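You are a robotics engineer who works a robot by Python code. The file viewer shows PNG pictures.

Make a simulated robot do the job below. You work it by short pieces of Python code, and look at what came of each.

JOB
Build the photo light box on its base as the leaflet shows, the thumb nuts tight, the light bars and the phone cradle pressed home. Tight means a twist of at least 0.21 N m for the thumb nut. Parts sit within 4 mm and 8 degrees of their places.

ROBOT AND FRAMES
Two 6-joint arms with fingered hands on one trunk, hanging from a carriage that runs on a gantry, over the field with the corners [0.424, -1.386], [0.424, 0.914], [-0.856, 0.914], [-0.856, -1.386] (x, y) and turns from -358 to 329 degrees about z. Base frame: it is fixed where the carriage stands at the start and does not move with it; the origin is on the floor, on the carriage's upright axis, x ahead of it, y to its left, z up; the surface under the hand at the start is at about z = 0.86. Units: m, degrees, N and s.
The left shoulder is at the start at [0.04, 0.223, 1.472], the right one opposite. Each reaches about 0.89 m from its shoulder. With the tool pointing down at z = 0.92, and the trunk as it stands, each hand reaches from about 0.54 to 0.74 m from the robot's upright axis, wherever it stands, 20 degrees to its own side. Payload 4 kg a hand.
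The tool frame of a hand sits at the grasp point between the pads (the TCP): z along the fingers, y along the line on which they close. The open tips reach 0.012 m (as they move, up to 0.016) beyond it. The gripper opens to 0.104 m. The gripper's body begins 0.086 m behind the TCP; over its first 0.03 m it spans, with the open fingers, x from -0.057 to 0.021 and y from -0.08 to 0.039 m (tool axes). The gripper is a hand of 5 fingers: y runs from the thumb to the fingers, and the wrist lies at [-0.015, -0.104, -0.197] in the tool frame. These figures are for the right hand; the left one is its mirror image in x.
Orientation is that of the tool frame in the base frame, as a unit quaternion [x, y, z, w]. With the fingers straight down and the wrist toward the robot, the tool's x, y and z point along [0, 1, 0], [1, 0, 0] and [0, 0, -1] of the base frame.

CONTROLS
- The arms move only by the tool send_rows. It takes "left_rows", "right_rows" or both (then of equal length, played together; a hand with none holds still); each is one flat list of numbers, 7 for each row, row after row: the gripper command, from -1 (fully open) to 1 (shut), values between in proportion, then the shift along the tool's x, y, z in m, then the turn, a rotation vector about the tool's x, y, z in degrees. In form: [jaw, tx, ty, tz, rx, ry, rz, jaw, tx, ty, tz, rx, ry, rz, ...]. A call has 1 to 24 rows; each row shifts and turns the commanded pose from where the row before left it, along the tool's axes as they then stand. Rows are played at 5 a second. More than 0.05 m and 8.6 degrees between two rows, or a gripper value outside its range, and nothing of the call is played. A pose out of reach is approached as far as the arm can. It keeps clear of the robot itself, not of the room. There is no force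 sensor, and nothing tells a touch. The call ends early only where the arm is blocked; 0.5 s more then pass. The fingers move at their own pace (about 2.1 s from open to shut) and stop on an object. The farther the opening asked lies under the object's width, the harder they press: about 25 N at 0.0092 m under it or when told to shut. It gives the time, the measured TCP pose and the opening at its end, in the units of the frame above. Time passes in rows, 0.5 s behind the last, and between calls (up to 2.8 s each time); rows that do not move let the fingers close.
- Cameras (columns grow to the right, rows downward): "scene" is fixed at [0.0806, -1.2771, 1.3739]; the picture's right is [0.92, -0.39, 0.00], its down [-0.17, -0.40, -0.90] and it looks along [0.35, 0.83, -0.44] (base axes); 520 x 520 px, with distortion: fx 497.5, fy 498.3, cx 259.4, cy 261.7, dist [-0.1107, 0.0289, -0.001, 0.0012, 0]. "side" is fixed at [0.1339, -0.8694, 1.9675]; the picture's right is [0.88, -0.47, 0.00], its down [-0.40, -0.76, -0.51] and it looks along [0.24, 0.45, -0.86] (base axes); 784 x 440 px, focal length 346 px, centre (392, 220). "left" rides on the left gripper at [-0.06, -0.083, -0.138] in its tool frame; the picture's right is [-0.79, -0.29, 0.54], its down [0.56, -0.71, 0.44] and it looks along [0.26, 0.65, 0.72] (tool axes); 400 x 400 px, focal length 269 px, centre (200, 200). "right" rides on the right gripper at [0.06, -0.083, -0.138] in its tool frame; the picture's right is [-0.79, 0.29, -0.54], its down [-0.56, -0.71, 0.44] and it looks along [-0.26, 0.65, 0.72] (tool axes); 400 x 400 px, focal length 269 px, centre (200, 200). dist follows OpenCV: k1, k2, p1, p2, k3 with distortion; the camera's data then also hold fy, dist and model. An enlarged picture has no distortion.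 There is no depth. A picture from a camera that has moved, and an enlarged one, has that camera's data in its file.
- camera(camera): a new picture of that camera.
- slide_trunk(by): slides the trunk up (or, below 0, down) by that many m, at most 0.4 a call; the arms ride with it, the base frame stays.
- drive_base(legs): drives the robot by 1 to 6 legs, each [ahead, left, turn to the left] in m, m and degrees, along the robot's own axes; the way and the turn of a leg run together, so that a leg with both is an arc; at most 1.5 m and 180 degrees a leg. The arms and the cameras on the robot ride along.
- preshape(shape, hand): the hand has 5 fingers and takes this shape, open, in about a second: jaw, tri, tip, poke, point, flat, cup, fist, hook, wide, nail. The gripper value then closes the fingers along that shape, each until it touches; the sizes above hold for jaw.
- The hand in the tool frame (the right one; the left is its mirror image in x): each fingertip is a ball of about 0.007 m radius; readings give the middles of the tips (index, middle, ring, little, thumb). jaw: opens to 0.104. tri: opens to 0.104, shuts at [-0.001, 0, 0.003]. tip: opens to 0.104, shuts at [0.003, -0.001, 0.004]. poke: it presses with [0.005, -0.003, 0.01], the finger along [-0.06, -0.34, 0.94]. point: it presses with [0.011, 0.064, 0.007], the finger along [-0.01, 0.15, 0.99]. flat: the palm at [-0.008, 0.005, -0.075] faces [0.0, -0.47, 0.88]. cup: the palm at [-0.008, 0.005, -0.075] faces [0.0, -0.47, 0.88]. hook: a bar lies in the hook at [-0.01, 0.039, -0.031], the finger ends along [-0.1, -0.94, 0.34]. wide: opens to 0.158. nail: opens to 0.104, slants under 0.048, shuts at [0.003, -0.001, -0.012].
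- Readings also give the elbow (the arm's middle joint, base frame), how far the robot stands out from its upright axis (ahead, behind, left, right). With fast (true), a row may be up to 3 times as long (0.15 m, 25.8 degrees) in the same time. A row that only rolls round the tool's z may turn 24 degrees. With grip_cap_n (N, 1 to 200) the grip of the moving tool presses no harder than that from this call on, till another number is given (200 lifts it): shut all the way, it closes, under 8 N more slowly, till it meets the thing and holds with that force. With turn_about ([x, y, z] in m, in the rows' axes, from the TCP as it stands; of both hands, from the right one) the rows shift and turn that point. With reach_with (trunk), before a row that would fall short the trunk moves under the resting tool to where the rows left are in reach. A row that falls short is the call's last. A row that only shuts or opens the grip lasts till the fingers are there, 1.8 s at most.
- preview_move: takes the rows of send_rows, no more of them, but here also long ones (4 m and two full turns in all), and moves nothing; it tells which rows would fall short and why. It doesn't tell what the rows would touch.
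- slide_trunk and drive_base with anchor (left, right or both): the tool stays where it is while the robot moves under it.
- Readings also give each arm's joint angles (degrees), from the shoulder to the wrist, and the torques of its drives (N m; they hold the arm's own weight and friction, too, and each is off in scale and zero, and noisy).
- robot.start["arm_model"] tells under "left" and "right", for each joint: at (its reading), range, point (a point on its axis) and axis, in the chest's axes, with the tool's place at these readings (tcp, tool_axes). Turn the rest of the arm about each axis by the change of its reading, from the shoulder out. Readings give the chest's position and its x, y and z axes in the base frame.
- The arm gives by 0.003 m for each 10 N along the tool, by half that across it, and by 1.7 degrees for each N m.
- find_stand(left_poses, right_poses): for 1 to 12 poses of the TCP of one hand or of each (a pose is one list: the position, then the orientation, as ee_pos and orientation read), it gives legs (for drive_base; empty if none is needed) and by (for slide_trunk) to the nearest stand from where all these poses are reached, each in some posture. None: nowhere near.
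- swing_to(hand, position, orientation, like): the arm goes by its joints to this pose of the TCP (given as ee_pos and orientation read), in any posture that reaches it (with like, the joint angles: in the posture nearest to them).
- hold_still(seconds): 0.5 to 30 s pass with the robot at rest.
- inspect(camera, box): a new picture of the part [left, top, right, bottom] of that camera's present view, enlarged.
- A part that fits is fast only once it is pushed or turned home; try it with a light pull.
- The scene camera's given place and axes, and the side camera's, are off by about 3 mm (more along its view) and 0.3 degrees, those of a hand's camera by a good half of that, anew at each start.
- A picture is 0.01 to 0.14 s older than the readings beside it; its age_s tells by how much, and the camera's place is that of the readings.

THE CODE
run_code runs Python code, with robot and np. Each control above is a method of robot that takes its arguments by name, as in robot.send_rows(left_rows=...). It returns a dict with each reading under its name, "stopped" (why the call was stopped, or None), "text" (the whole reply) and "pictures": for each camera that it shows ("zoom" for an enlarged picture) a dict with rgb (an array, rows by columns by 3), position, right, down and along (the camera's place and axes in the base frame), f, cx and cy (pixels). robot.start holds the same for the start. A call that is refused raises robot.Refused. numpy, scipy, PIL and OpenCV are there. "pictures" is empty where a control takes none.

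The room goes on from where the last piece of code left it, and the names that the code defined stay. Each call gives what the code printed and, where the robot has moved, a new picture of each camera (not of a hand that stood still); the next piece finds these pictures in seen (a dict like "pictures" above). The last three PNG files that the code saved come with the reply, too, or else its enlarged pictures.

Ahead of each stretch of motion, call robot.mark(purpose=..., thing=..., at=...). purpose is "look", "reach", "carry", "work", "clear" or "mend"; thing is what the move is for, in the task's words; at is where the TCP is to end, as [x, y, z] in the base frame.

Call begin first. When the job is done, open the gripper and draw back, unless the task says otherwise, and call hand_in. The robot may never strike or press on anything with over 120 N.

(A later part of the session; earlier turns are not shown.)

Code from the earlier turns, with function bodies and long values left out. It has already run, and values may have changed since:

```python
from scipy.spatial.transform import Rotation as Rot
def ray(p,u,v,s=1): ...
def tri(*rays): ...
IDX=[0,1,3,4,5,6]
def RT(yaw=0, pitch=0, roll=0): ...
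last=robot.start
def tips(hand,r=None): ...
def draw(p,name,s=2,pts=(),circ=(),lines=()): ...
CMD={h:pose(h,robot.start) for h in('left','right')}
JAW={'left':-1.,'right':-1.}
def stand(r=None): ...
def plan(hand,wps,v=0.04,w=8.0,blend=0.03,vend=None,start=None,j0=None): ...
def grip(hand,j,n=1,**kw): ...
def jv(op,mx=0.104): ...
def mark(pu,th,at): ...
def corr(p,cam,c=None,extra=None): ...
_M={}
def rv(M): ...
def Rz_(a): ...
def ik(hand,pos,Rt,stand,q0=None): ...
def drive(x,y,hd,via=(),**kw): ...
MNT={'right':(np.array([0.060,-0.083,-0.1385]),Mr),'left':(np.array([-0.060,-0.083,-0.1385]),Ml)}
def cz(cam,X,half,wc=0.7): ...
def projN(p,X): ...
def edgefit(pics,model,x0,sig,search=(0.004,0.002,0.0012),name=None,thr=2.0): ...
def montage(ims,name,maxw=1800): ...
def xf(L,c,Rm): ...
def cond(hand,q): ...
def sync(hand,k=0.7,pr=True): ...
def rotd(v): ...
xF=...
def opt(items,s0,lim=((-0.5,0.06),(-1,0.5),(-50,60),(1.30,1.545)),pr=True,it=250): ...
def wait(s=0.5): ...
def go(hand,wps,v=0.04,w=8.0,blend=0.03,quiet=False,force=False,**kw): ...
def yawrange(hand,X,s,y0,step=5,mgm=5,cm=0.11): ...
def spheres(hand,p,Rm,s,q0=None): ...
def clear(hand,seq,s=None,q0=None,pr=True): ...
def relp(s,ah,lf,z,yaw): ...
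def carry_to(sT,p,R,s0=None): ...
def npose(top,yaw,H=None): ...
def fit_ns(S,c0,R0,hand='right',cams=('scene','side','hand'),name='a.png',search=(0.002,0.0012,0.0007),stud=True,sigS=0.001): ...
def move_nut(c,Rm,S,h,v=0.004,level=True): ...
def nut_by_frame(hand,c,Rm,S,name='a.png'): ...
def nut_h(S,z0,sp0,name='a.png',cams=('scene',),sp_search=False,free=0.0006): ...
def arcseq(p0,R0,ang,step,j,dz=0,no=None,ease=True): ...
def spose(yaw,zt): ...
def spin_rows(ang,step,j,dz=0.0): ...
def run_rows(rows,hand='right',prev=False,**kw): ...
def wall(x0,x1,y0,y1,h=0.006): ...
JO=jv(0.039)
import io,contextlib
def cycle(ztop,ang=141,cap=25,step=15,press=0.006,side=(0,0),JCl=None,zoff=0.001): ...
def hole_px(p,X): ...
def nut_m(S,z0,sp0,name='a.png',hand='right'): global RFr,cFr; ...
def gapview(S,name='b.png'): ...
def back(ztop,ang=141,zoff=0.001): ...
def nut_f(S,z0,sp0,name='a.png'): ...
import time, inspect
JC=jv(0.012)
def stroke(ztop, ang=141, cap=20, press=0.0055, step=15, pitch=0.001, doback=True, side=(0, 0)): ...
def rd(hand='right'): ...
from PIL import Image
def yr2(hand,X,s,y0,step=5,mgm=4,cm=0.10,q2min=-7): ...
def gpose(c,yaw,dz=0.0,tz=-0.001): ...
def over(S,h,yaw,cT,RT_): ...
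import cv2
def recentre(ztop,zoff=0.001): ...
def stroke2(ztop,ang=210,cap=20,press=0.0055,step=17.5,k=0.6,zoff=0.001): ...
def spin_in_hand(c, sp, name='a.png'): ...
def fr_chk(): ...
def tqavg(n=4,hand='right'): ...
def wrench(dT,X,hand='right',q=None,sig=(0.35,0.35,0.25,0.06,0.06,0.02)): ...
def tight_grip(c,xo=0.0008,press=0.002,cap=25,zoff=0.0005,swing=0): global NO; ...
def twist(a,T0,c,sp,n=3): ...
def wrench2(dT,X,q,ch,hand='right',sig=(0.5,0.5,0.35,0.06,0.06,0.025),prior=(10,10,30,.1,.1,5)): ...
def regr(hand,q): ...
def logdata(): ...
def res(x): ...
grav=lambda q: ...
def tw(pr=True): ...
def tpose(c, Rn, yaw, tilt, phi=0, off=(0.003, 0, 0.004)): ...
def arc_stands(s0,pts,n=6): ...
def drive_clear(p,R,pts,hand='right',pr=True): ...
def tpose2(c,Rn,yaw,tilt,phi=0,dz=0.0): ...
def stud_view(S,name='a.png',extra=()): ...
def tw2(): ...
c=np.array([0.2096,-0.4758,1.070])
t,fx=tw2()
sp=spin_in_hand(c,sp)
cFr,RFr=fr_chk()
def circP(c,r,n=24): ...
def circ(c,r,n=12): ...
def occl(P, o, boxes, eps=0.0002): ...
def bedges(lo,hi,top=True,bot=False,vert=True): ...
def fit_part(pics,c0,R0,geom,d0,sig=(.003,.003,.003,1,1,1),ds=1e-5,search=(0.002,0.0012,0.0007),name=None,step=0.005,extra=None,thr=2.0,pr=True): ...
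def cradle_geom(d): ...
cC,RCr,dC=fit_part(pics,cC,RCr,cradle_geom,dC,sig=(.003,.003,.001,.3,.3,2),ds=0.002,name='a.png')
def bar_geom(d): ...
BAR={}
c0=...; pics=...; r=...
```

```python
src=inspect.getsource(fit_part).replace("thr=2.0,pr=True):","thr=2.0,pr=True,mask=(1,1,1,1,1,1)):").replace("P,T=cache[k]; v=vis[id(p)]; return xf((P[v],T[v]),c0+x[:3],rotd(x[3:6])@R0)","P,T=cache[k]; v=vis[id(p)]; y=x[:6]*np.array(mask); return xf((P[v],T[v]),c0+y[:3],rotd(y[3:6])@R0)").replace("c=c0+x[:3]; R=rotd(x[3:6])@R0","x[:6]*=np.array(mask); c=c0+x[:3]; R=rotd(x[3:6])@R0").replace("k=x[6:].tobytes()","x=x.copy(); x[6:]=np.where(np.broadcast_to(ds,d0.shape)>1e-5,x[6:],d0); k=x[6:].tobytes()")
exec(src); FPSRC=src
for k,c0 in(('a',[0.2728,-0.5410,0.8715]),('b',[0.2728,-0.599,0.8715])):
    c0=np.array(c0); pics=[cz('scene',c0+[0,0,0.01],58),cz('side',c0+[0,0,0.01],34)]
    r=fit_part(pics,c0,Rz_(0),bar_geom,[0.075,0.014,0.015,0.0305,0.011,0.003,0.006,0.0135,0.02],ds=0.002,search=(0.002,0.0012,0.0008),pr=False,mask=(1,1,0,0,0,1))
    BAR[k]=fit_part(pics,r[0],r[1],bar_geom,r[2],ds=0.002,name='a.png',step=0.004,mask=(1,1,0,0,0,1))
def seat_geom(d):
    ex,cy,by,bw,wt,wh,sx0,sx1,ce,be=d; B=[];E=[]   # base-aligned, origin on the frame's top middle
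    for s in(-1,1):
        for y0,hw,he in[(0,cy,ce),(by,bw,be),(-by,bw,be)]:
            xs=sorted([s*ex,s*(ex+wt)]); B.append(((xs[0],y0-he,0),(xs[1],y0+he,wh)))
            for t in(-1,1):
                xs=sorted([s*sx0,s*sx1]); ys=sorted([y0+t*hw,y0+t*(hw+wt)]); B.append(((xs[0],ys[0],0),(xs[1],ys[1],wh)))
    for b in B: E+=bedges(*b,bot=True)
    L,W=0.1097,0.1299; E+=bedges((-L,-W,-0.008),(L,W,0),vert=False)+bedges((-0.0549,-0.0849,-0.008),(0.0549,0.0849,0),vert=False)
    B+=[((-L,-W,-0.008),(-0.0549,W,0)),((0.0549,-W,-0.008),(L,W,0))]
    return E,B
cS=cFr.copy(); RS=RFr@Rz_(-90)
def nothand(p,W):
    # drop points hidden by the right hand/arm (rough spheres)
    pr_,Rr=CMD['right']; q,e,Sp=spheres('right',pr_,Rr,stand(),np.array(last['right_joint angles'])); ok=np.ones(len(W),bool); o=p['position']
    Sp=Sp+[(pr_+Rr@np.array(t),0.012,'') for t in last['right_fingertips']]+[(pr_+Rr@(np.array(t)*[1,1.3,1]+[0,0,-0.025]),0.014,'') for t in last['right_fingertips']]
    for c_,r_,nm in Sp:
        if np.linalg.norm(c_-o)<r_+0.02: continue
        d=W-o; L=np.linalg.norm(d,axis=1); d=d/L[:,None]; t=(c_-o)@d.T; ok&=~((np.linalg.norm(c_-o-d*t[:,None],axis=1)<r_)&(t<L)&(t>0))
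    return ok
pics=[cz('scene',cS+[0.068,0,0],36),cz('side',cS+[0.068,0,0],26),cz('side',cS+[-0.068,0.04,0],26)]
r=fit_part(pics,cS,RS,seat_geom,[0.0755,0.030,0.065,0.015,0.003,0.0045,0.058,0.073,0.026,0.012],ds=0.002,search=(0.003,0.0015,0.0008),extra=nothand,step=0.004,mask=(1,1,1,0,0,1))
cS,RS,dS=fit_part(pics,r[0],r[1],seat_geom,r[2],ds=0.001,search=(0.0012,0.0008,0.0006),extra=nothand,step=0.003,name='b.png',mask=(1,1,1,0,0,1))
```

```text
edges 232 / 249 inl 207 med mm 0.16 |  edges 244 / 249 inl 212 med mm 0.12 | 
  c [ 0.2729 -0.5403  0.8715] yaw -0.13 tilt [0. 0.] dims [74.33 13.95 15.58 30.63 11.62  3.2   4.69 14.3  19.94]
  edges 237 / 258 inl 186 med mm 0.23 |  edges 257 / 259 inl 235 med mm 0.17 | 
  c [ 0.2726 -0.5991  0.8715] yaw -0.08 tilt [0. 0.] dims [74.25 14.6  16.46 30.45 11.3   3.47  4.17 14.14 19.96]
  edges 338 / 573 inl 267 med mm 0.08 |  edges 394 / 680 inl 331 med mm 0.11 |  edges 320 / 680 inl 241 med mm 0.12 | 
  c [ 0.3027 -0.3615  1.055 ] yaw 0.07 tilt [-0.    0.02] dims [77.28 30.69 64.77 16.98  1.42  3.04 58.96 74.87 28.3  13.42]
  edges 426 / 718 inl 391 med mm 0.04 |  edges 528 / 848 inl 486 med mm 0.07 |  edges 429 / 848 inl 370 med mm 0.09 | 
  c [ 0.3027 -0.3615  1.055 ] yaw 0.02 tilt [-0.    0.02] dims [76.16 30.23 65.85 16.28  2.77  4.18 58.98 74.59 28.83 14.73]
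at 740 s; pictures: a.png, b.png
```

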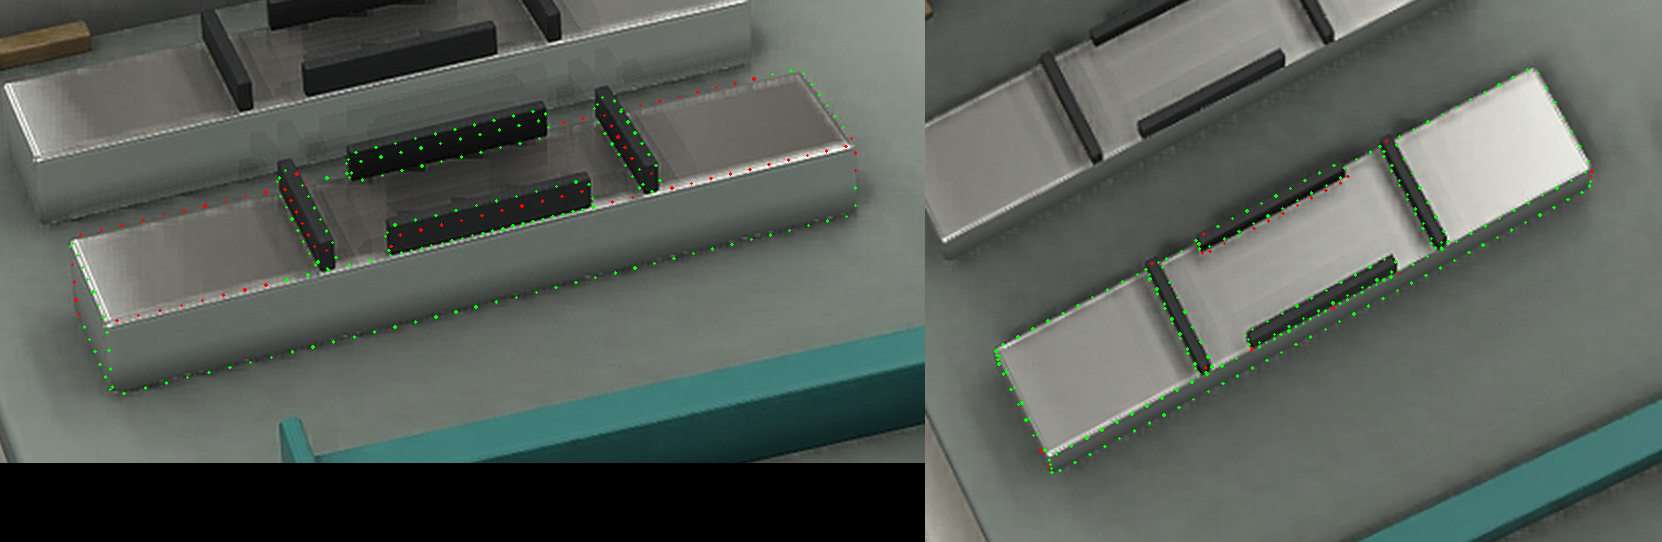

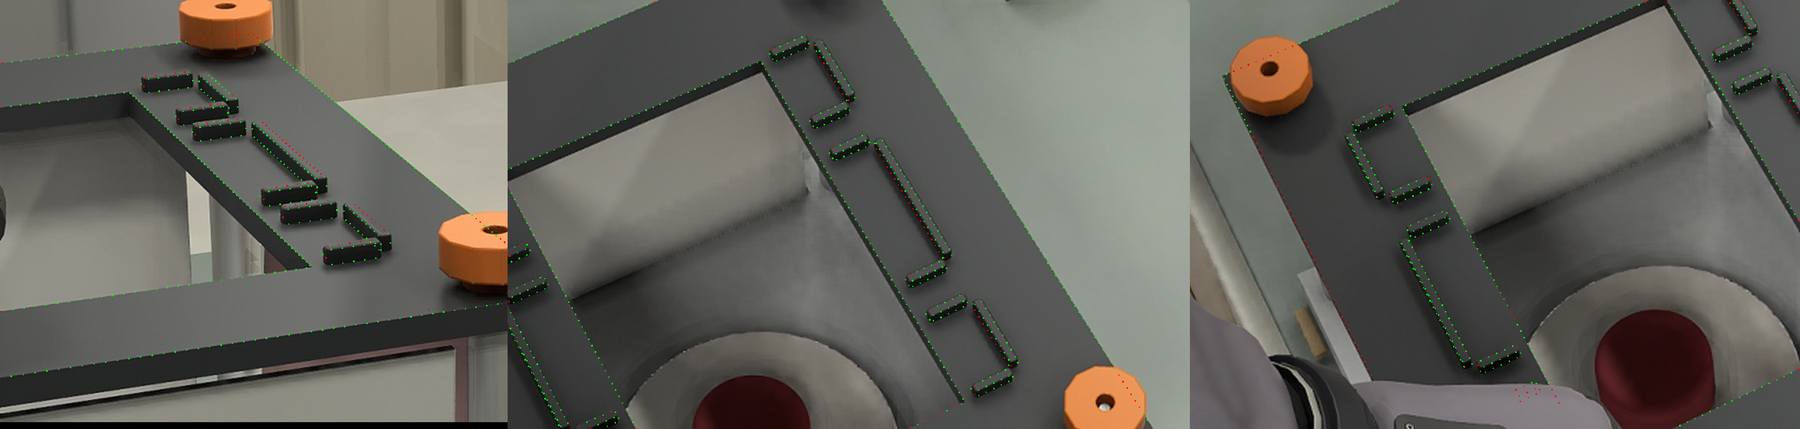

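```python
def bat_geom(d):
    L,W,H=d; return bedges((-L,-W,-H),(L,W,H),bot=True),[((-L,-W,-H),(L,W,H))]
ps=cz('scene',np.array([0.262,-0.82,0.88]),48); pd=cz('side',np.array([0.262,-0.82,0.88]),26)
ps0=robot.inspect(camera='scene',box=[145,300,325,480])['pictures']['zoom']; ps0=corr(ps0,'scene'); pd0=corr(robot.inspect(camera='side',box=[330,275,470,405])['pictures']['zoom'],'side')
def T2(a,b): return tri(ray(ps0,*a,1040/ps0['rgb'].shape[1]),ray(pd0,*b,1568/pd0['rgb'].shape[1]))
BAT={}
for k,cs in(('A',[((368,697),(802,726)),((433,647),(829,684)),((607,805),(941,782)),((542,862),(913,825))]),('B',[((698,588),(972,616)),((782,608),(1024,624)),((731,811),(1010,777)),((642,792),(958,767))])):
    X_=np.array([T2(*c_)[0] for c_ in cs]); print(np.round(X_,4),[T2(*c_)[1][0] for c_ in cs])
    ex=(X_[2]+X_[3]-X_[0]-X_[1])/2; ey=(X_[1]+X_[2]-X_[0]-X_[3])/2; print(np.linalg.norm(ex),np.linalg.norm(ey))
    ex/=np.linalg.norm(ex); ez=np.cross(ex,ey); ez*=np.sign(ez[2])/np.linalg.norm(ez); R0=np.c_[ex,np.cross(ez,ex),ez]
    r=fit_part([ps,pd],X_.mean(0)-ez*0.011,R0,bat_geom,[0.03,0.0105,0.011],sig=(.003,.003,.003,3,3,3),ds=0.002,step=0.003,pr=False)
    BAT[k]=fit_part([ps,pd],r[0],r[1],bat_geom,r[2],sig=(.003,.003,.003,3,3,3),ds=0.002,step=0.003,name='a.png' if k=='A' else 'b.png',search=(0.0012,0.0008))
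```

```text
[[ 0.2121 -0.7925  0.8933]
 [ 0.2306 -0.784   0.8946]
 [ 0.2542 -0.8379  0.8847]
 [ 0.2355 -0.8461  0.8828]] [0.0005, 0.0002, 0.0, 0.0004]
0.059545023717402945 0.020437327608639293
  edges 104 / 105 inl 99 med mm 0.1 |  edges 107 / 107 inl 106 med mm 0.12 | 
  c [ 0.2327 -0.8133  0.8786] yaw -65.31 tilt [  0.58 -13.03] dims [29.54 10.74 11.51]
[[ 0.298  -0.7895  0.8939]
 [ 0.3157 -0.8024  0.892 ]
 [ 0.2805 -0.8498  0.8835]
 [ 0.2635 -0.8364  0.8835]] [0.0005, 0.0001, 0.0003, 0.0001]
0.059331947623015455 0.02177700177465405
  edges 106 / 107 inl 91 med mm 0.12 |  edges 106 / 106 inl 106 med mm 0.12 | 
  c [ 0.2894 -0.8177  0.8767] yaw -126.75 tilt [  0.45 -11.54] dims [29.97 10.64 12.11]
at 740 s; pictures: a.png, b.png
```

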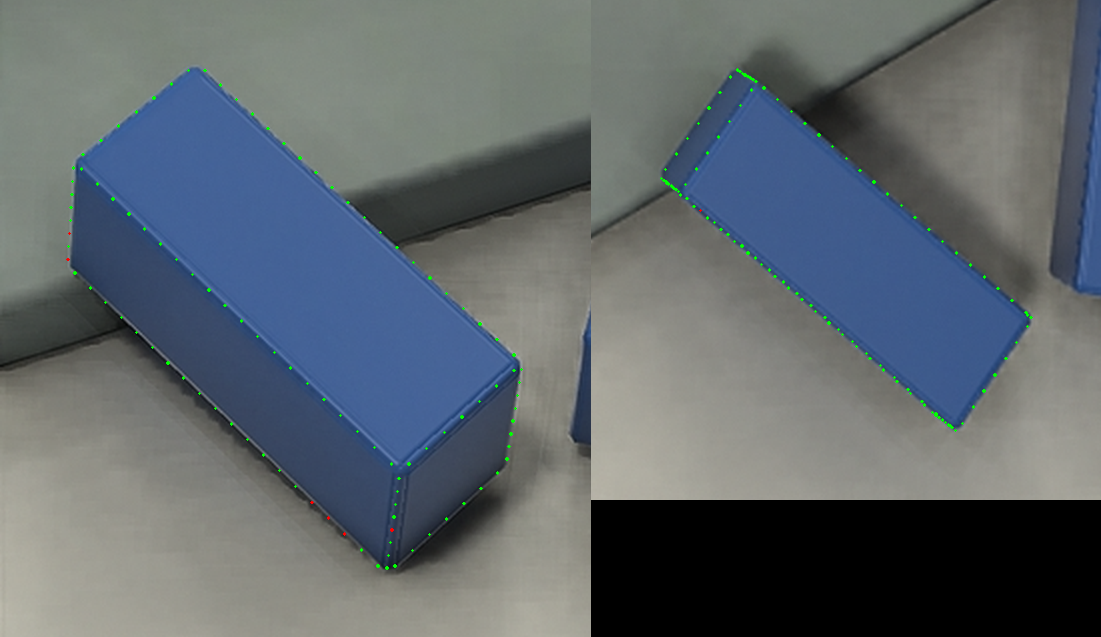

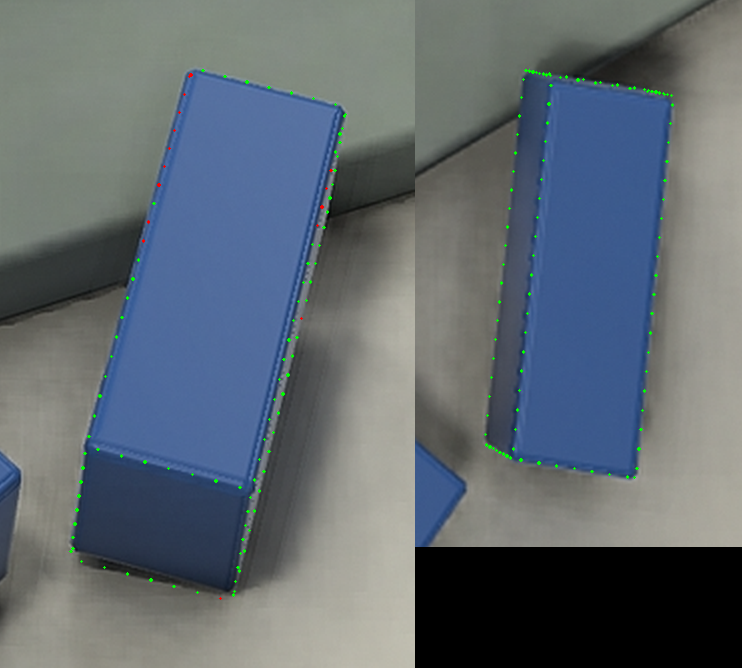

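```python
def soft(hand,p,Rm,s):
    q,e,pts=ik(hand,p,Rm,s); rg=_M[hand][7]; mg=min(min(q[k]-rg[k,0],rg[k,1]-q[k]) for k in IDX)
    if e>0.01 and mg>=0: return -e
    return min(mg/100,cond(hand,q),(q[1]+10)/60,max((q[1]-10)/60,(128-q[3])/60))
def batpose(k,flip=1,h=0.004):
    c_,R_,_=BAT[k]; y=R_[:,1]*np.sign(R_[0,1])*flip; z=-R_[:,2]; R=np.c_[np.cross(y,z),y,z]; return c_+R_[:,2]*h-R@[0,0,0.003],R
P_=lambda x,y,z,yaw:('right',np.array([x,y,z]),RT(yaw))
itC=[P_(0.2905,-0.6957,0.885,86.5),P_(0.273,-0.54,0.889,90),P_(0.303,-0.295,1.07,90),P_(0.303,-0.428,1.13,90),P_(0.29,-0.6,1.12,90)]
itB=[('right',*batpose('A')),('right',*batpose('B'))]
for nm,it in(('bars',itC),('all',itC+itB),('bat',itC[2:4]+itB)):
    s=opt(it,(-0.2,-0.4,20,1.49),lim=((-0.5,-0.05),(-1,0.5),(-50,60),(1.40,1.50)),pr=False,it=200); print(nm,np.round(s,2),[round(float(soft(*i_,s)),2) for i_ in itC+itB])
```

```text
bars [-0.36 -0.59 41.7   1.48] [0.22, 0.26, 0.22, 0.22, 0.24, 0.09, 0.37]
all [-0.28 -0.4  27.92  1.49] [0.17, 0.3, 0.17, 0.17, 0.17, 0.17, 0.27]
bat [-0.24 -0.36 27.45  1.5 ] [0.17, 0.31, 0.19, 0.24, -0.19, 0.18, 0.22]
at 740 s; pictures: none, as the robot has not moved
```

```python
for s_ in[(-0.28,-0.41,28.5,1.4985),(-0.26,-0.42,29,1.4985)]:
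    print(s_)
    for i_ in itC+itB+[P_(0.303,-0.3615,1.06,90),P_(0.24,-0.295,1.06,90),P_(0.365,-0.295,1.06,90),P_(0.24,-0.428,1.06,90)]: print('  ',np.round(i_[1],3),end=''); clear('right',[i_[1:]],s_)
```

```text
(-0.28, -0.41, 28.5, 1.4985)
   [ 0.29  -0.696  0.885]  clear {'rack': (41, 'kn'), 'table': (43, 'kn')} mg 45 cond 0.17 e 0.0 q [  7  41  54  83 -70 -96]
   [ 0.273 -0.54   0.889]  clear {'box': (7, 'kn'), 'table': (47, 'kn')} mg 45 cond 0.3 e 0.0 q [  6  27  74  63 -70 -78]
   [ 0.303 -0.295  1.07 ]  clear {'box': (17, 'kn')} mg 22 cond 0.42 e 0.0 q [ 27   0  86  32 -93 -54]
   [ 0.303 -0.428  1.13 ]  clear {'box': (77, 'kn')} mg 17 cond 0.35 e 0.0 q [ 19  24 105  57 -98 -44]
   [ 0.29 -0.6   1.12]  clear {} mg 37 cond 0.16 e 0.0 q [ -7  67 107  94 -65 -53]
   [ 0.233 -0.815  0.885]  clear {'table': (39, 'kn')} mg 34 cond 0.16 e 0.0 q [-27  55  65 130 -27 -68]
   [ 0.289 -0.819  0.884]  clear {'table': (34, 'kn')} mg 47 cond 0.27 e 0.0 q [-19  40  72  15 -37  76]
   [ 0.303 -0.362  1.06 ]  clear {'box': (7, 'kn')} mg 22 cond 0.43 e 0.0 q [ 21   9  92  41 -93 -54]
   [ 0.24  -0.295  1.06 ]  clear {'box': (7, 'kn')} mg 18 cond 0.43 e 0.0 q [ 17  -5  99  27 -96 -53]
   [ 0.365 -0.295  1.06 ]  clear {'box': (7, 'kn')} mg 26 cond 0.31 e 0.0 q [ 37   3  67  35 -86 -60]
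   [ 0.24  -0.428  1.06 ]  clear {'box': (7, 'kn')} mg 24 cond 0.35 e 0.0 q [  6  20 111  51 -91 -47]
(-0.26, -0.42, 29, 1.4985)
   [ 0.29  -0.696  0.885]  clear {'rack': (41, 'kn'), 'table': (43, 'kn')} mg 49 cond 0.22 e 0.0 q [  0  42  64  85 -66 -91]
   [ 0.273 -0.54   0.889]  clear {'box': (7, 'kn'), 'table': (47, 'kn')} mg 46 cond 0.33 e 0.0 q [  2  26  80  62 -69 -75]
   [ 0.303 -0.295  1.07 ]  clear {'box': (17, 'kn')} mg 21 cond 0.45 e 0.0 q [ 24  -2  90  30 -94 -53]
   [ 0.303 -0.428  1.13 ]  clear {'box': (77, 'kn')} mg 17 cond 0.34 e 0.0 q [ 16  23 110  55 -98 -41]
   [ 0.29 -0.6   1.12]  clear {} mg 32 cond 0.12 e 0.0 q [-14  73 112  97 -56 -50]
   [ 0.233 -0.815  0.885]  clear {'table': (39, 'kn')} mg 27 cond 0.14 e 0.0 q [-32  56  70 137 -23 -71]
   [ 0.289 -0.819  0.884]  clear {'table': (34, 'kn')} mg 42 cond 0.28 e 0.0 q [-24  40  77  11 -37  82]
   [ 0.303 -0.362  1.06 ]  clear {'box': (7, 'kn')} mg 21 cond 0.44 e 0.0 q [ 18   8  97  39 -94 -52]
   [ 0.24  -0.295  1.06 ]  clear {'box': (7, 'kn')} mg 15 cond 0.41 e 0.0 q [ 15  -8 102  24 -96 -53]
   [ 0.365 -0.295  1.06 ]  clear {'box': (7, 'kn')} mg 25 cond 0.34 e 0.0 q [ 34   2  73  34 -87 -58]
   [ 0.24  -0.428  1.06 ]  clear {'box': (7, 'kn')} mg 23 cond 0.33 e 0.0 q [  3  17 115  48 -92 -46]
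at 740 s; pictures: none, as the robot has not moved
```

```python
sK=(-0.28,-0.41,28.5,stand()[3]); yawC=np.degrees(np.arctan2(RCr[1,0],RCr[0,0]))
Rg=RT(90+yawC); GO=np.array([0.0,-0.0005,0.0]); pg=cC+[0,0,0.0095+0.0035]-Rg@GO; print(pg)
pA=pg+[0,0,0.10]; p1,R1=carry_to(sK,pA,Rg); p0,R0=CMD['right']
wps=[(p0+[0,0,0.04],R0,jv(0.05),0.02),(p0+[-0.06,-0.06,0.04],RT(10),jv(0.06)),(p1,R1,jv(0.074))]
seq=plan('right',wps); clear('right',seq,q0=np.array(last['right_joint angles'])); drive_clear(p1,R1,[sK[:3]]); drive_clear(*CMD['left'],[sK[:3]],'left',pr=False)
mark('reach','phone cradle',pg)
go('right',wps); drive(*sK[:3]); sync('right',0.8)
go('right',[(pg+[0,0,0.05],Rg),(pg+[0,0,0.028],Rg,jv(0.074),0.012)]); wait(0.5); sync('right',0.8); print(last['right_fingertips'])
def cam_ok(hand):
    def f(p,W):
        im=p['rgb'].astype(float); uv=projN(p,W); return (uv[:,0]>3)&(uv[:,1]>3)&(uv[:,0]<im.shape[1]-3)&(uv[:,1]<im.shape[0]-3)
    return f
ph_=cz('right',cC,190,0.6)
r=fit_part([ph_],cC,RCr,cradle_geom,dC,search=(0.003,0.0015,0.0008),name='a.png',mask=(1,1,0,0,0,1))
```

```text
[ 0.2905 -0.6952  0.8846]
  clear {'box': (28, 'kn')} mg 34 cond 0.23 e 0.0 q [ -7  55  81  94 -66 -78]
[-0.34 -0.16  4.72] [ 0.065 -0.654  0.985] 156 | [-0.34 -0.21  9.47] [ 0.108 -0.67   0.985] 145 | [-0.33 -0.26 14.23] [ 0.153 -0.682  0.985] 143 | [-0.32 -0.31 18.99] [ 0.198 -0.69   0.985] 143 | [-0.3  -0.36 23.74] [ 0.244 -0.695  0.985] 143 | [-0.28 -0.41 28.5 ] [ 0.291 -0.695  0.985] 126 | 
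min clear 126 mg 49 cond 0.23

min clear 343 mg 9 cond 0.16
verify right rows 12 margin 34.4 err 0.0 min|q6| 53 max step 16 end q [ -7.  55.   0.  81.  94. -66. -78.]
right pos [ 0.0192 -0.635   0.9844] err mm [-3.3  0.1 -0.2] rot err [ 0.08 -0.14 -0.  ] open 0.0743 | stop None t 742.8
  q [-8.1, 56.0, 0.0, 81.5, 94.6, -64.9, -77.9] tq [7.41, 14.8, 0.23, 4.28, -0.08, 0.01, 0.05] chest [-0.3424, -0.112, 1.4985]
stand [-0.2783 -0.4086 28.8487  1.4992] [[0.8759, 0.4825, 0.0], [-0.4825, 0.8759, -0.0001], [0.0, 0.0001, 1.0]] [-0.2784, -0.4094, 28.6]
left pos [-0.3012  0.0261  0.9556] err mm [-0.9  3.8  0.4] rot err [-0.24  0.02 -0.45] open 0.0502 | stop None t 745.2
  q [-57.2, 34.4, 0.0, 116.6, -10.3, -25.0, 47.4] tq [-4.26, 4.58, -0.72, 7.8, -0.67, 0.29, -0.08] chest [-0.2783, -0.4086, 1.4992]
right pos [ 0.291  -0.6911  0.9847] err mm [-2.9 -0.6 -0.6] rot err [ 0.01  0.   -0.05] open 0.0745 | stop None t 745.2
  q [-8.2, 56.0, 0.0, 81.7, 94.3, -64.9, -77.5] tq [6.39, 15.74, 0.18, 4.0, 0.01, 0.15, 0.0] chest [-0.2783, -0.4086, 1.4992]
sync right [[-2.9, -0.6, -0.6], [-2.4, -0.5, 0.9], [-2.6, -1.4, 0.2]] [ 0.05 -0.01 -0.03]
verify right rows 5 margin 46.5 err 0.0 min|q6| 66 max step 7 end q [  1.  45.   0.  64.  86. -68. -89.]
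right pos [ 0.2899 -0.6944  0.9126] err mm [-0.6  0.8  0. ] rot err [ 0.    0.11 -0.16] open 0.0745 | stop None t 747.2
  q [0.8, 45.0, 0.0, 65.2, 86.4, -68.1, -88.7] tq [7.24, 14.0, 0.31, 4.9, -0.07, 0.05, 0.04] chest [-0.2782, -0.4091, 1.4992]
sync right [[-0.8, 0.9, -0.1], [0.5, 1.4, 1.6], [-0.7, -0.4, 1.0]] [ 0.02  0.06 -0.18]
[[0.0101, 0.0445, 0.0034], [-0.0101, 0.0436, 0.0036], [-0.0252, -0.0068, -0.0562], [-0.0421, -0.0098, -0.0617], [-0.0002, -0.0454, 0.0037]]
  edges 185 / 231 inl 177 med mm 0.09 | 
  c [ 0.2911 -0.6955  0.8716] yaw -3.59 tilt [0.04 0.14] dims
at 748 s; pictures: scene, right, left, side, a.png
```

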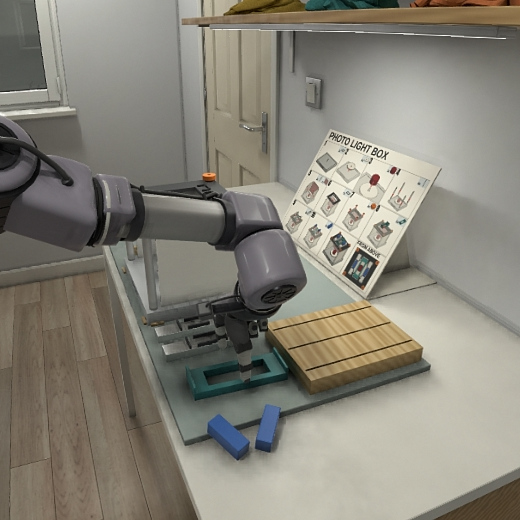

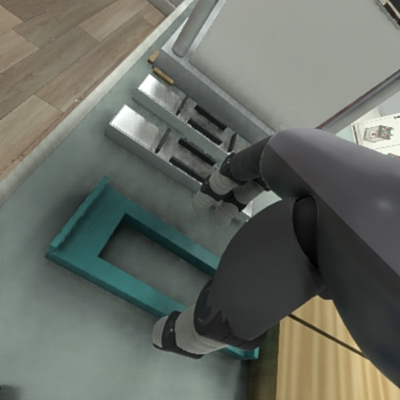

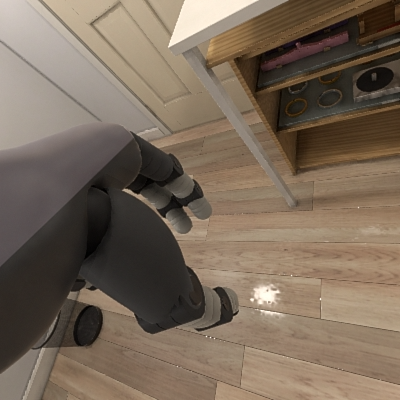

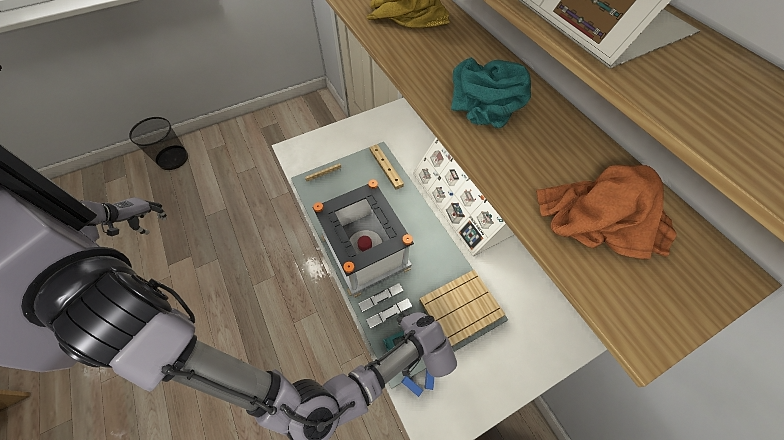

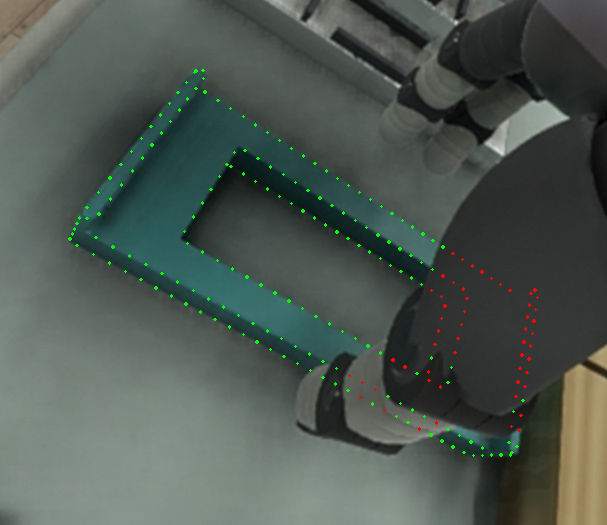

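```python
pg=np.array([0.2908,-0.6952,0.8842])
go('right',[(pg+[0,0,0.008],Rg,jv(0.072),0.01),(pg,Rg,jv(0.068),0.004)],quiet=True); tw()
grip('right',jv(0.047),2,grip_cap_n=16); print(np.round(tips('right'),4)); tw()
ps=cz('scene',cC+[0,0,0.01],65)
r=fit_part([ps],cC,RCr,cradle_geom,dC,search=(0.002,0.0012,0.0008),name='a.png',mask=(1,1,0,0,0,1))
pics=[cz('side',cS+[0.068,0,0],26),cz('side',cS+[-0.068,0.0,0],28)]
cS2,RS2,dS2=fit_part(pics,cS,RS,seat_geom,dS,ds=0.0005,search=(0.0012,0.0008,0.0006),step=0.003,name='b.png',mask=(1,1,0,0,0,1))
```

```text
yaw 86 open 0.0693 F [-0.6  0.1 -2.2] twist 0.07 err [ 0.1 -1.  -1.5]
right pos [ 0.2904 -0.6959  0.8828] err mm [-0.4 -0.7 -1.4] rot err [0.  0.  0.3] open 0.0544 | stop None t 750.3
  q [6.4, 41.2, 0.0, 54.6, 83.8, -69.3, -96.2] tq [7.4, 13.54, 0.27, 3.94, -0.11, -0.04, 0.0] chest [-0.2781, -0.4091, 1.4992]
[[ 0.283  -0.6614  0.8791]
 [ 0.3021 -0.6619  0.8788]
 [ 0.3166 -0.7042  0.9394]
 [ 0.3314 -0.7077  0.9457]
 [ 0.2885 -0.7306  0.8801]]
yaw 86 open 0.0544 F [ 0.  -0.3 -2.4] twist 0.05 err [-0.4 -0.7 -1.4]
  edges 236 / 244 inl 227 med mm 0.09 | 
  c [ 0.2906 -0.6962  0.8716] yaw -3.3 tilt [0.04 0.14] dims 
  edges 552 / 1033 inl 550 med mm 0.1 |  edges 620 / 1033 inl 578 med mm 0.12 | 
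  c [ 0.3027 -0.3615  1.055 ] yaw 0.02 tilt [-0.    0.02] dims [76.01 30.18 65.89 16.22  2.88  4.39 59.12 74.77 28.56 14.59]
at 750 s; pictures: scene, right, side, a.png, b.png
```

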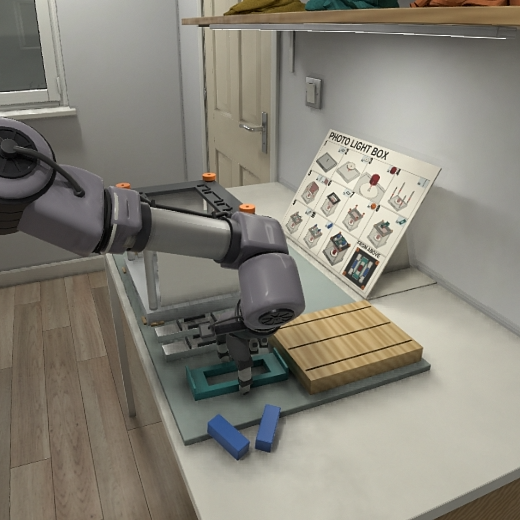

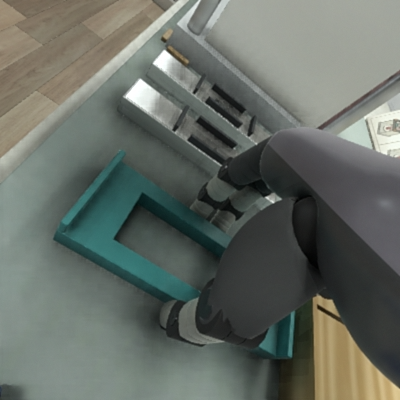

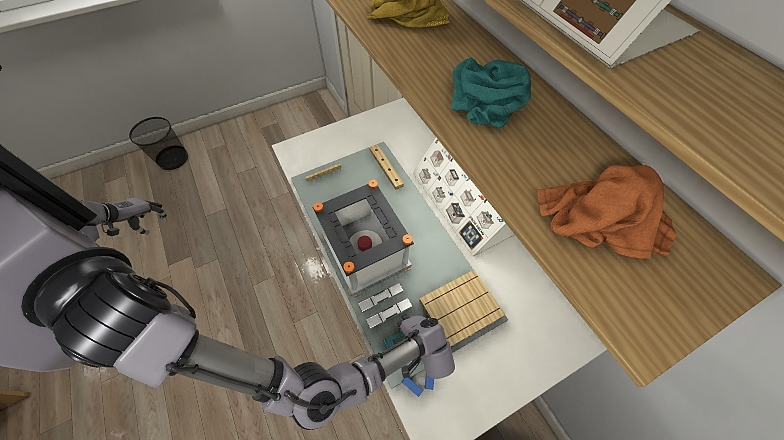

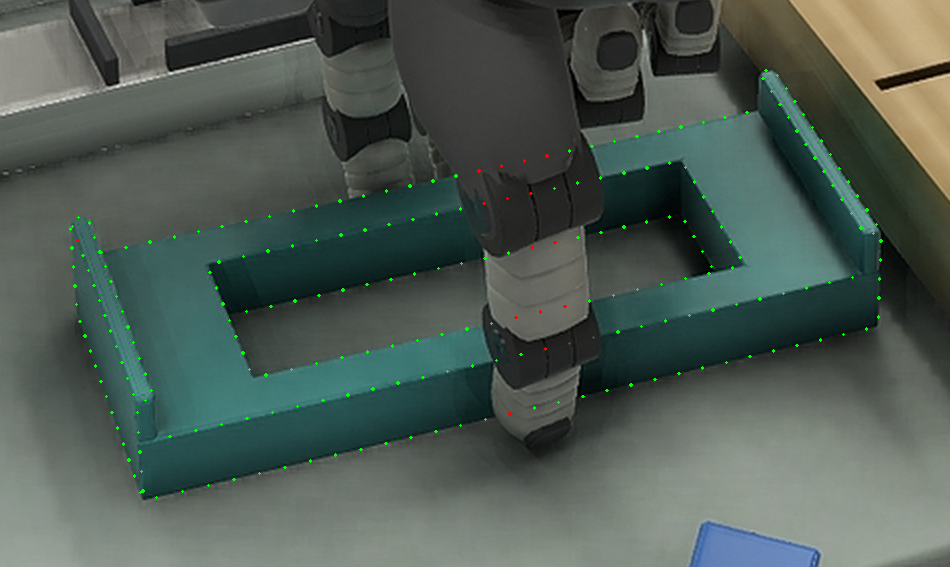

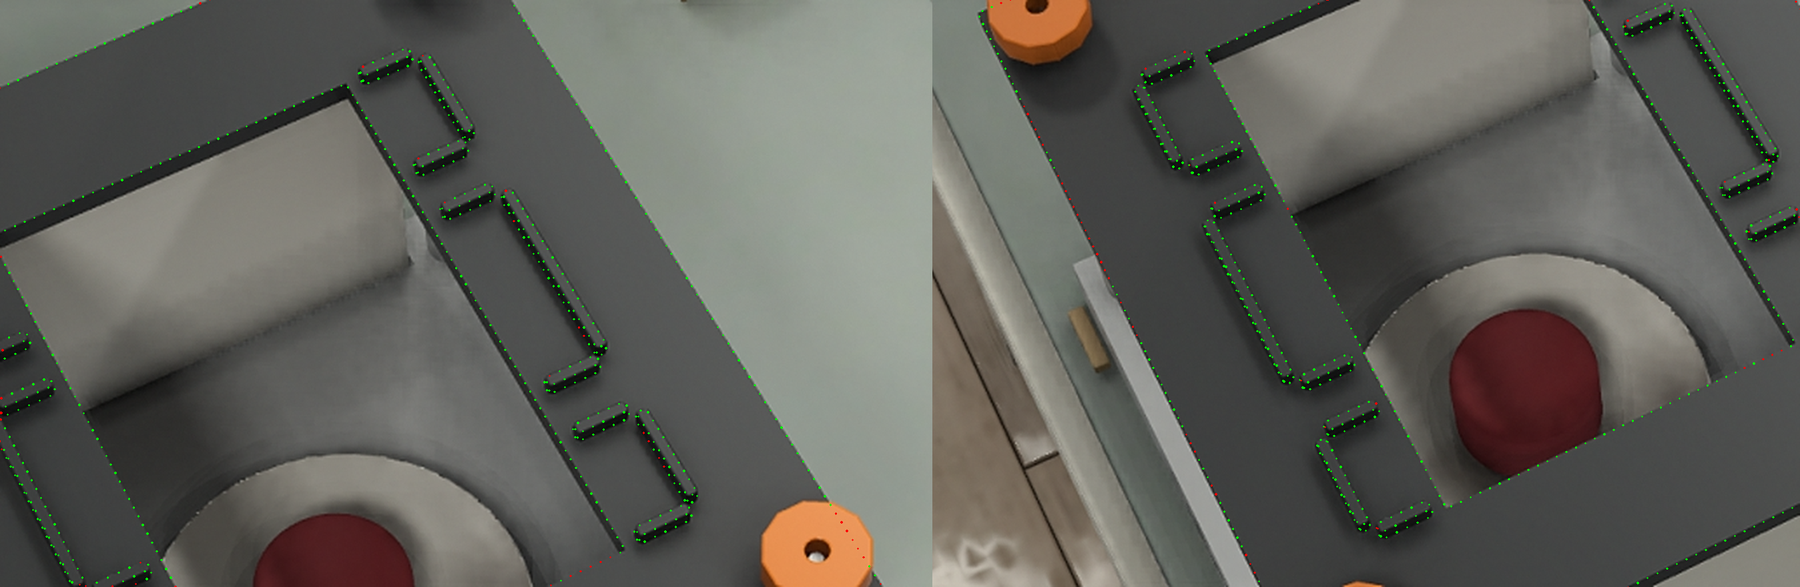

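```python
sync('right',0.6); pC,RC=CMD['right']; cT,RT_=RC.T@(r[0]-pC),RC.T@r[1]; print(cT)
def hold_at(c,Rm): R=Rm@RT_.T; return c-R@cT,R
RS0=Rz_(np.degrees(np.arctan2(RS[1,0],RS[0,0])))
ph,Rh=hold_at(cS+[0,0,0.012],RS0)
wps=[(pC+[0,0,0.03],RC,JAW['right'],0.015),(np.array([0.30,-0.605,1.112]),Rh),(ph+[0,-0.01,0.03],Rh),(ph,Rh,JAW['right'],0.012)]
seq=plan('right',wps); clear('right',seq,q0=np.array(last['right_joint angles']))
mark('carry','phone cradle',ph-[0,0,0.012])
go('right',wps); wait(0.5); sync('right',0.7); p_,R_=CMD['right']
def part_fit(c,Rm,geom,d,cams=('scene','side'),name='a.png',search=(0.002,0.0012,0.0007),mask=(1,1,1,1,1,1),half=None,sig=(.003,.003,.003,1,1,1),occ=True):
    pics=[cz(cm,c+[0,0,0.008],(half or {}).get(cm,{'scene':62,'side':40,'right':190}[cm]),0.6) for cm in cams]
    return fit_part(pics,c,Rm,geom,d,search=search,name=name,mask=mask,sig=sig,extra=(lambda p,W:nothand(p,W) if np.linalg.norm(p['position']-CMD['right'][0])>0.3 else np.ones(len(W),bool)) if occ else None)[:2]
c,Rm=part_fit(p_+R_@cT,R_@RT_,cradle_geom,dC,search=(0.003,0.0015,0.0008)); print('offset',np.round((c-cS)*1e3,2))
```

```text
sync right [[-0.4, -0.7, -1.4], [-0.1, -0.6, 0.5], [-0.5, -2.1, -0.3]] [ 0.1  -0.04  0.31]
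[ 0.     -0.0004  0.0124]
  clear {'box': (26, 'kn'), 'rack': (45, 'kn'), 'table': (49, 'kn')} mg 17 cond 0.19 e 0.0 q [ 21  10  96  43 -95 -51]
verify right rows 17 margin 17.2 err 0.0 min|q6| 66 max step 9 end q [ 21.  10.   0.  96.  43. -95. -51.]
right pos [ 0.3025 -0.3607  1.0774] err mm [-0.2  0.5 -2. ] rot err [-0.44  0.05 -0.12] open 0.0516 | stop None t 754.2
  q [21.0, 10.0, 0.0, 95.7, 41.8, -94.9, -51.0] tq [14.86, 2.93, 0.2, 7.59, -0.18, 0.54, -0.03] chest [-0.2782, -0.4091, 1.4992]
sync right [[-0.3, 0.7, -2.5], [0.0, 0.4, -2.0], [-0.6, 0.4, -2.3]] [-0.36  0.02 -0.21]
  edges 196 / 196 inl 193 med mm 0.08 |  edges 22 / 26 inl 22 med mm 0.12 | 
  c [ 0.3034 -0.3611  1.0642] yaw -0.46 tilt [-0.64  0.01] dims 
offset [0.71 0.41 9.23]
at 755 s; pictures: scene, right, side, a.png
```

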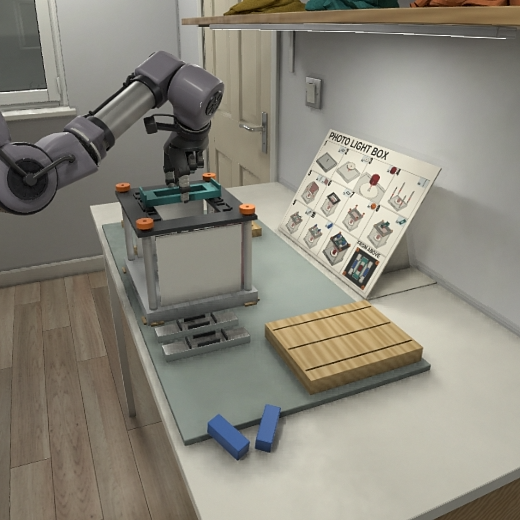

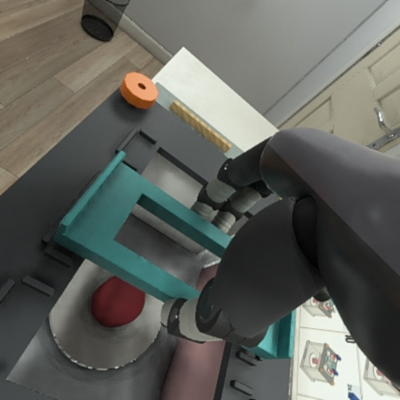

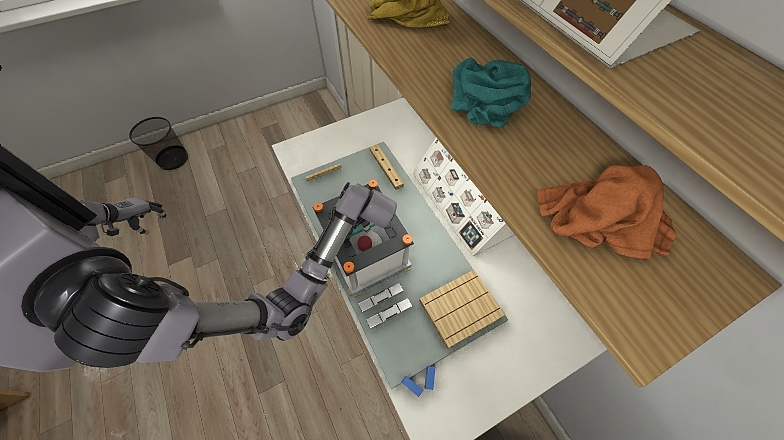

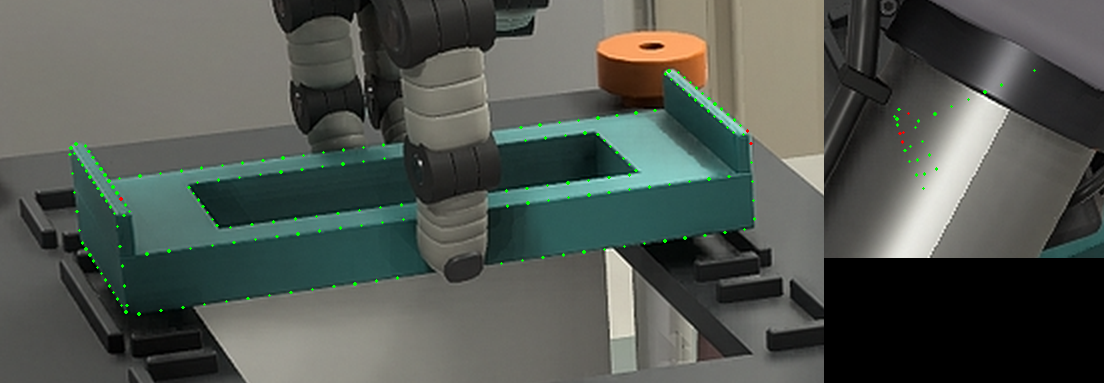

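```python
from matplotlib.path import Path as _P
HM=_P([(186,225),(200,195),(225,158),(262,143),(275,128),(400,140),(400,400),(345,330),(300,315),(250,335),(215,350),(165,345),(152,310),(200,290),(218,245)])
def hand_mask(p,W):
    ref=p.get('full'); 
    d=W-p['position']; x=d@p['R0'][:,0]/(d@p['R0'][:,2]); y=d@p['R0'][:,1]/(d@p['R0'][:,2])
    return ~HM.contains_points(np.c_[200+269*x,200+269*y])
def hand_pic(X,half=200):
    p=cz('right',X,half,0.6); p['R0']=CMD['right'][1]@MNT['right'][1]; return p
def rel_fit(c,Rm,geom,d,others=(),name='a.png',search=(0.002,0.0012,0.0007),scene=62,hhalf=200,pr=True):
    p_,R_=CMD['right']; f=hand_pic(p_,200); parts=[(c,Rm,geom(d)[1])]+list(others)
    def ex(p,W):
        ok=hand_mask(p,W)
        for c_,R__,B in parts: ok&=~occl((W-c_)@R__,R__.T@(p['position']-c_),B,eps=-0.001)
        return ok
    cs,Rs,_=fit_part([f],cS,RS,seat_geom,dS,sig=(.002,.002,.002,.3,.3,.3),search=(0.003,0.0015,0.0008),extra=ex,step=0.004,name='b.png',pr=pr)
    D=RS@Rs.T; g=hand_pic(c,hhalf) if hhalf<200 else dict(f)
    g['position']=cS+D@(g['position']-cs)
    for k in('right','down','along'): g[k]=D@g[k]
    g['R0']=D@g['R0']; g['isH']=True
    ps=cz('scene',c+[0,0,0.008],scene,0.6)
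    def ex2(p,W):
        ok=hand_mask(p,W) if p.get('isH') else nothand(p,W)
        for c_,R__,B in others: ok&=~occl((W-c_)@R__,R__.T@(p['position']-c_),B,eps=-0.0003)
        return ok
    return fit_part([ps,g],c,Rm,geom,d,search=search,name=name,extra=ex2,step=0.004,pr=pr)[:2]
c,Rm=rel_fit(c,Rm,cradle_geom,dC); print('offset',np.round((c-cS)*1e3,2))
```

```text
Traceback (most recent call last):
  File "code277", line 1, in <module>
    from matplotlib.path import Path as _P
ModuleNotFoundError: No module named 'matplotlib'
at 755 s; pictures: none, as the robot has not moved
```

```python
HM=np.zeros((400,400),np.uint8); cv2.fillPoly(HM,[np.array([(186,225),(200,195),(225,158),(262,143),(275,128),(400,140),(400,400),(345,330),(300,315),(250,335),(215,350),(165,345),(152,310),(200,290),(218,245)])],1)
def hand_mask(p,W):
    d=W-p['position']; x=d@p['R0'][:,0]/(d@p['R0'][:,2]); y=d@p['R0'][:,1]/(d@p['R0'][:,2])
    u=np.clip(200+269*x,0,399).astype(int); v=np.clip(200+269*y,0,399).astype(int); return HM[v,u]==0
def hand_pic(X,half=200):
    p=cz('right',X,half,0.6); p['R0']=CMD['right'][1]@MNT['right'][1]; return p
def rel_fit(c,Rm,geom,d,others=(),name='a.png',search=(0.002,0.0012,0.0007),scene=62,hhalf=200,pr=True):
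    p_,R_=CMD['right']; f=hand_pic(p_,200); parts=[(c,Rm,geom(d)[1])]+list(others)
    def ex(p,W):
        ok=hand_mask(p,W)
        for c_,R__,B in parts: ok&=~occl((W-c_)@R__,R__.T@(p['position']-c_),B,eps=-0.001)
        return ok
    cs,Rs,_=fit_part([f],cS,RS,seat_geom,dS,sig=(.002,.002,.002,.3,.3,.3),search=(0.003,0.0015,0.0008),extra=ex,step=0.004,name='b.png',pr=pr)
    D=RS@Rs.T; g=hand_pic(c,hhalf) if hhalf<200 else dict(f)
    g['position']=cS+D@(g['position']-cs)
    for k in('right','down','along'): g[k]=D@g[k]
    g['R0']=D@g['R0']; g['isH']=True
    ps=cz('scene',c+[0,0,0.008],scene,0.6)
    def ex2(p,W):
        ok=hand_mask(p,W) if p.get('isH') else nothand(p,W)
        for c_,R__,B in others: ok&=~occl((W-c_)@R__,R__.T@(p['position']-c_),B,eps=-0.0003)
        return ok
    return fit_part([ps,g],c,Rm,geom,d,search=search,name=name,extra=ex2,step=0.004,pr=pr)[:2]
c,Rm=rel_fit(c,Rm,cradle_geom,dC); print('offset',np.round((c-cS)*1e3,2))
```

```text
edges 270 / 501 inl 227 med mm 0.16 | 
  c [ 0.3029 -0.3613  1.0563] yaw 0.01 tilt [-0.19 -0.14] dims 
  edges 237 / 237 inl 232 med mm 0.07 |  edges 165 / 165 inl 162 med mm 0.1 | 
  c [ 0.3036 -0.3607  1.0641] yaw -0.6 tilt [-0.71  0.03] dims 
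offset [0.85 0.73 9.09]
at 755 s; pictures: b.png, a.png
```

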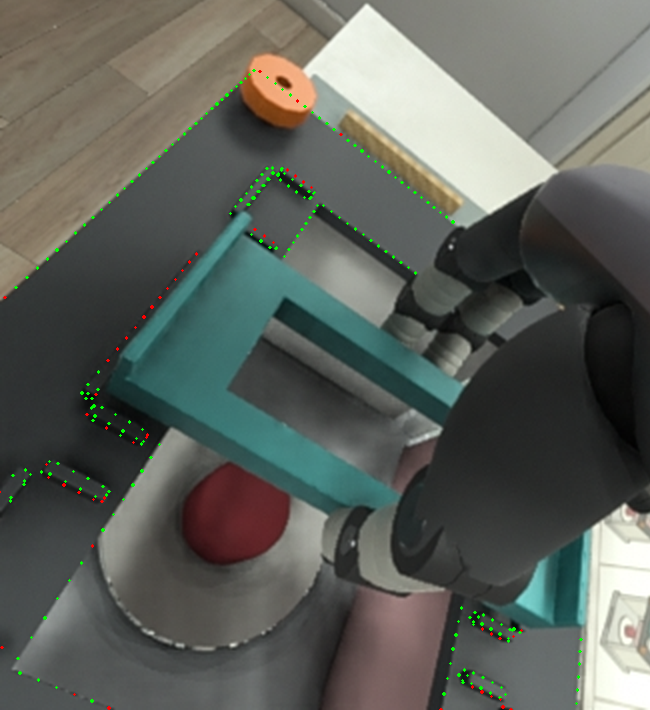

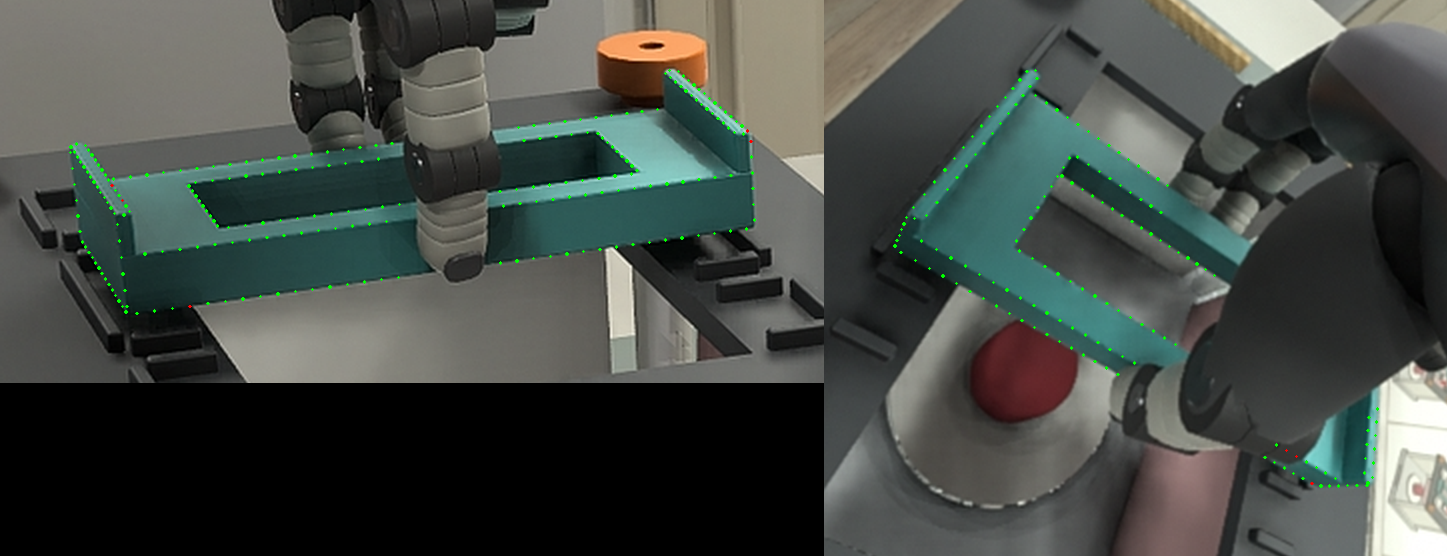

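```python
def align(c,Rm,ct,Rt,v=0.0015,w=0.4,k=1.0,ws=0.5):
    p_,R_=CMD['right']; D=Rot.from_rotvec(rv(Rt@Rm.T)*k).as_matrix(); p1=np.array(ct)+D@(p_-c)
    go('right',[(p1,D@R_)],v=v,w=w,quiet=True)
    if ws: wait(ws)
    return np.array(ct,float),D@Rm
c,Rm=align(c,Rm,cS+[0,0,0.0064],RS0); sync('right',0.5); c,Rm=rel_fit(c,Rm,cradle_geom,dC); print('offset',np.round((c-cS)*1e3,2)); tw()
```

```text
sync right [[-0.4, 0.7, -0.4], [0.8, -0.0, 1.0], [-0.2, -0.9, 0.2]] [ 0.13 -0.37 -0.12]
  edges 276 / 507 inl 230 med mm 0.13 | 
  c [ 0.3024 -0.3611  1.0561] yaw 0.09 tilt [-0.39 -0.1 ] dims 
  edges 238 / 238 inl 236 med mm 0.07 |  edges 165 / 165 inl 163 med mm 0.1 | 
  c [ 0.3034 -0.362   1.0623] yaw -0.11 tilt [-0.22 -0.13] dims 
offset [ 0.65 -0.51  7.26]
yaw 90 open 0.0516 F [-0.2  0.2  0.8] twist 0.01 err [-0.5  0.7 -0.5]
at 756 s; pictures: scene, side, b.png, a.png
```

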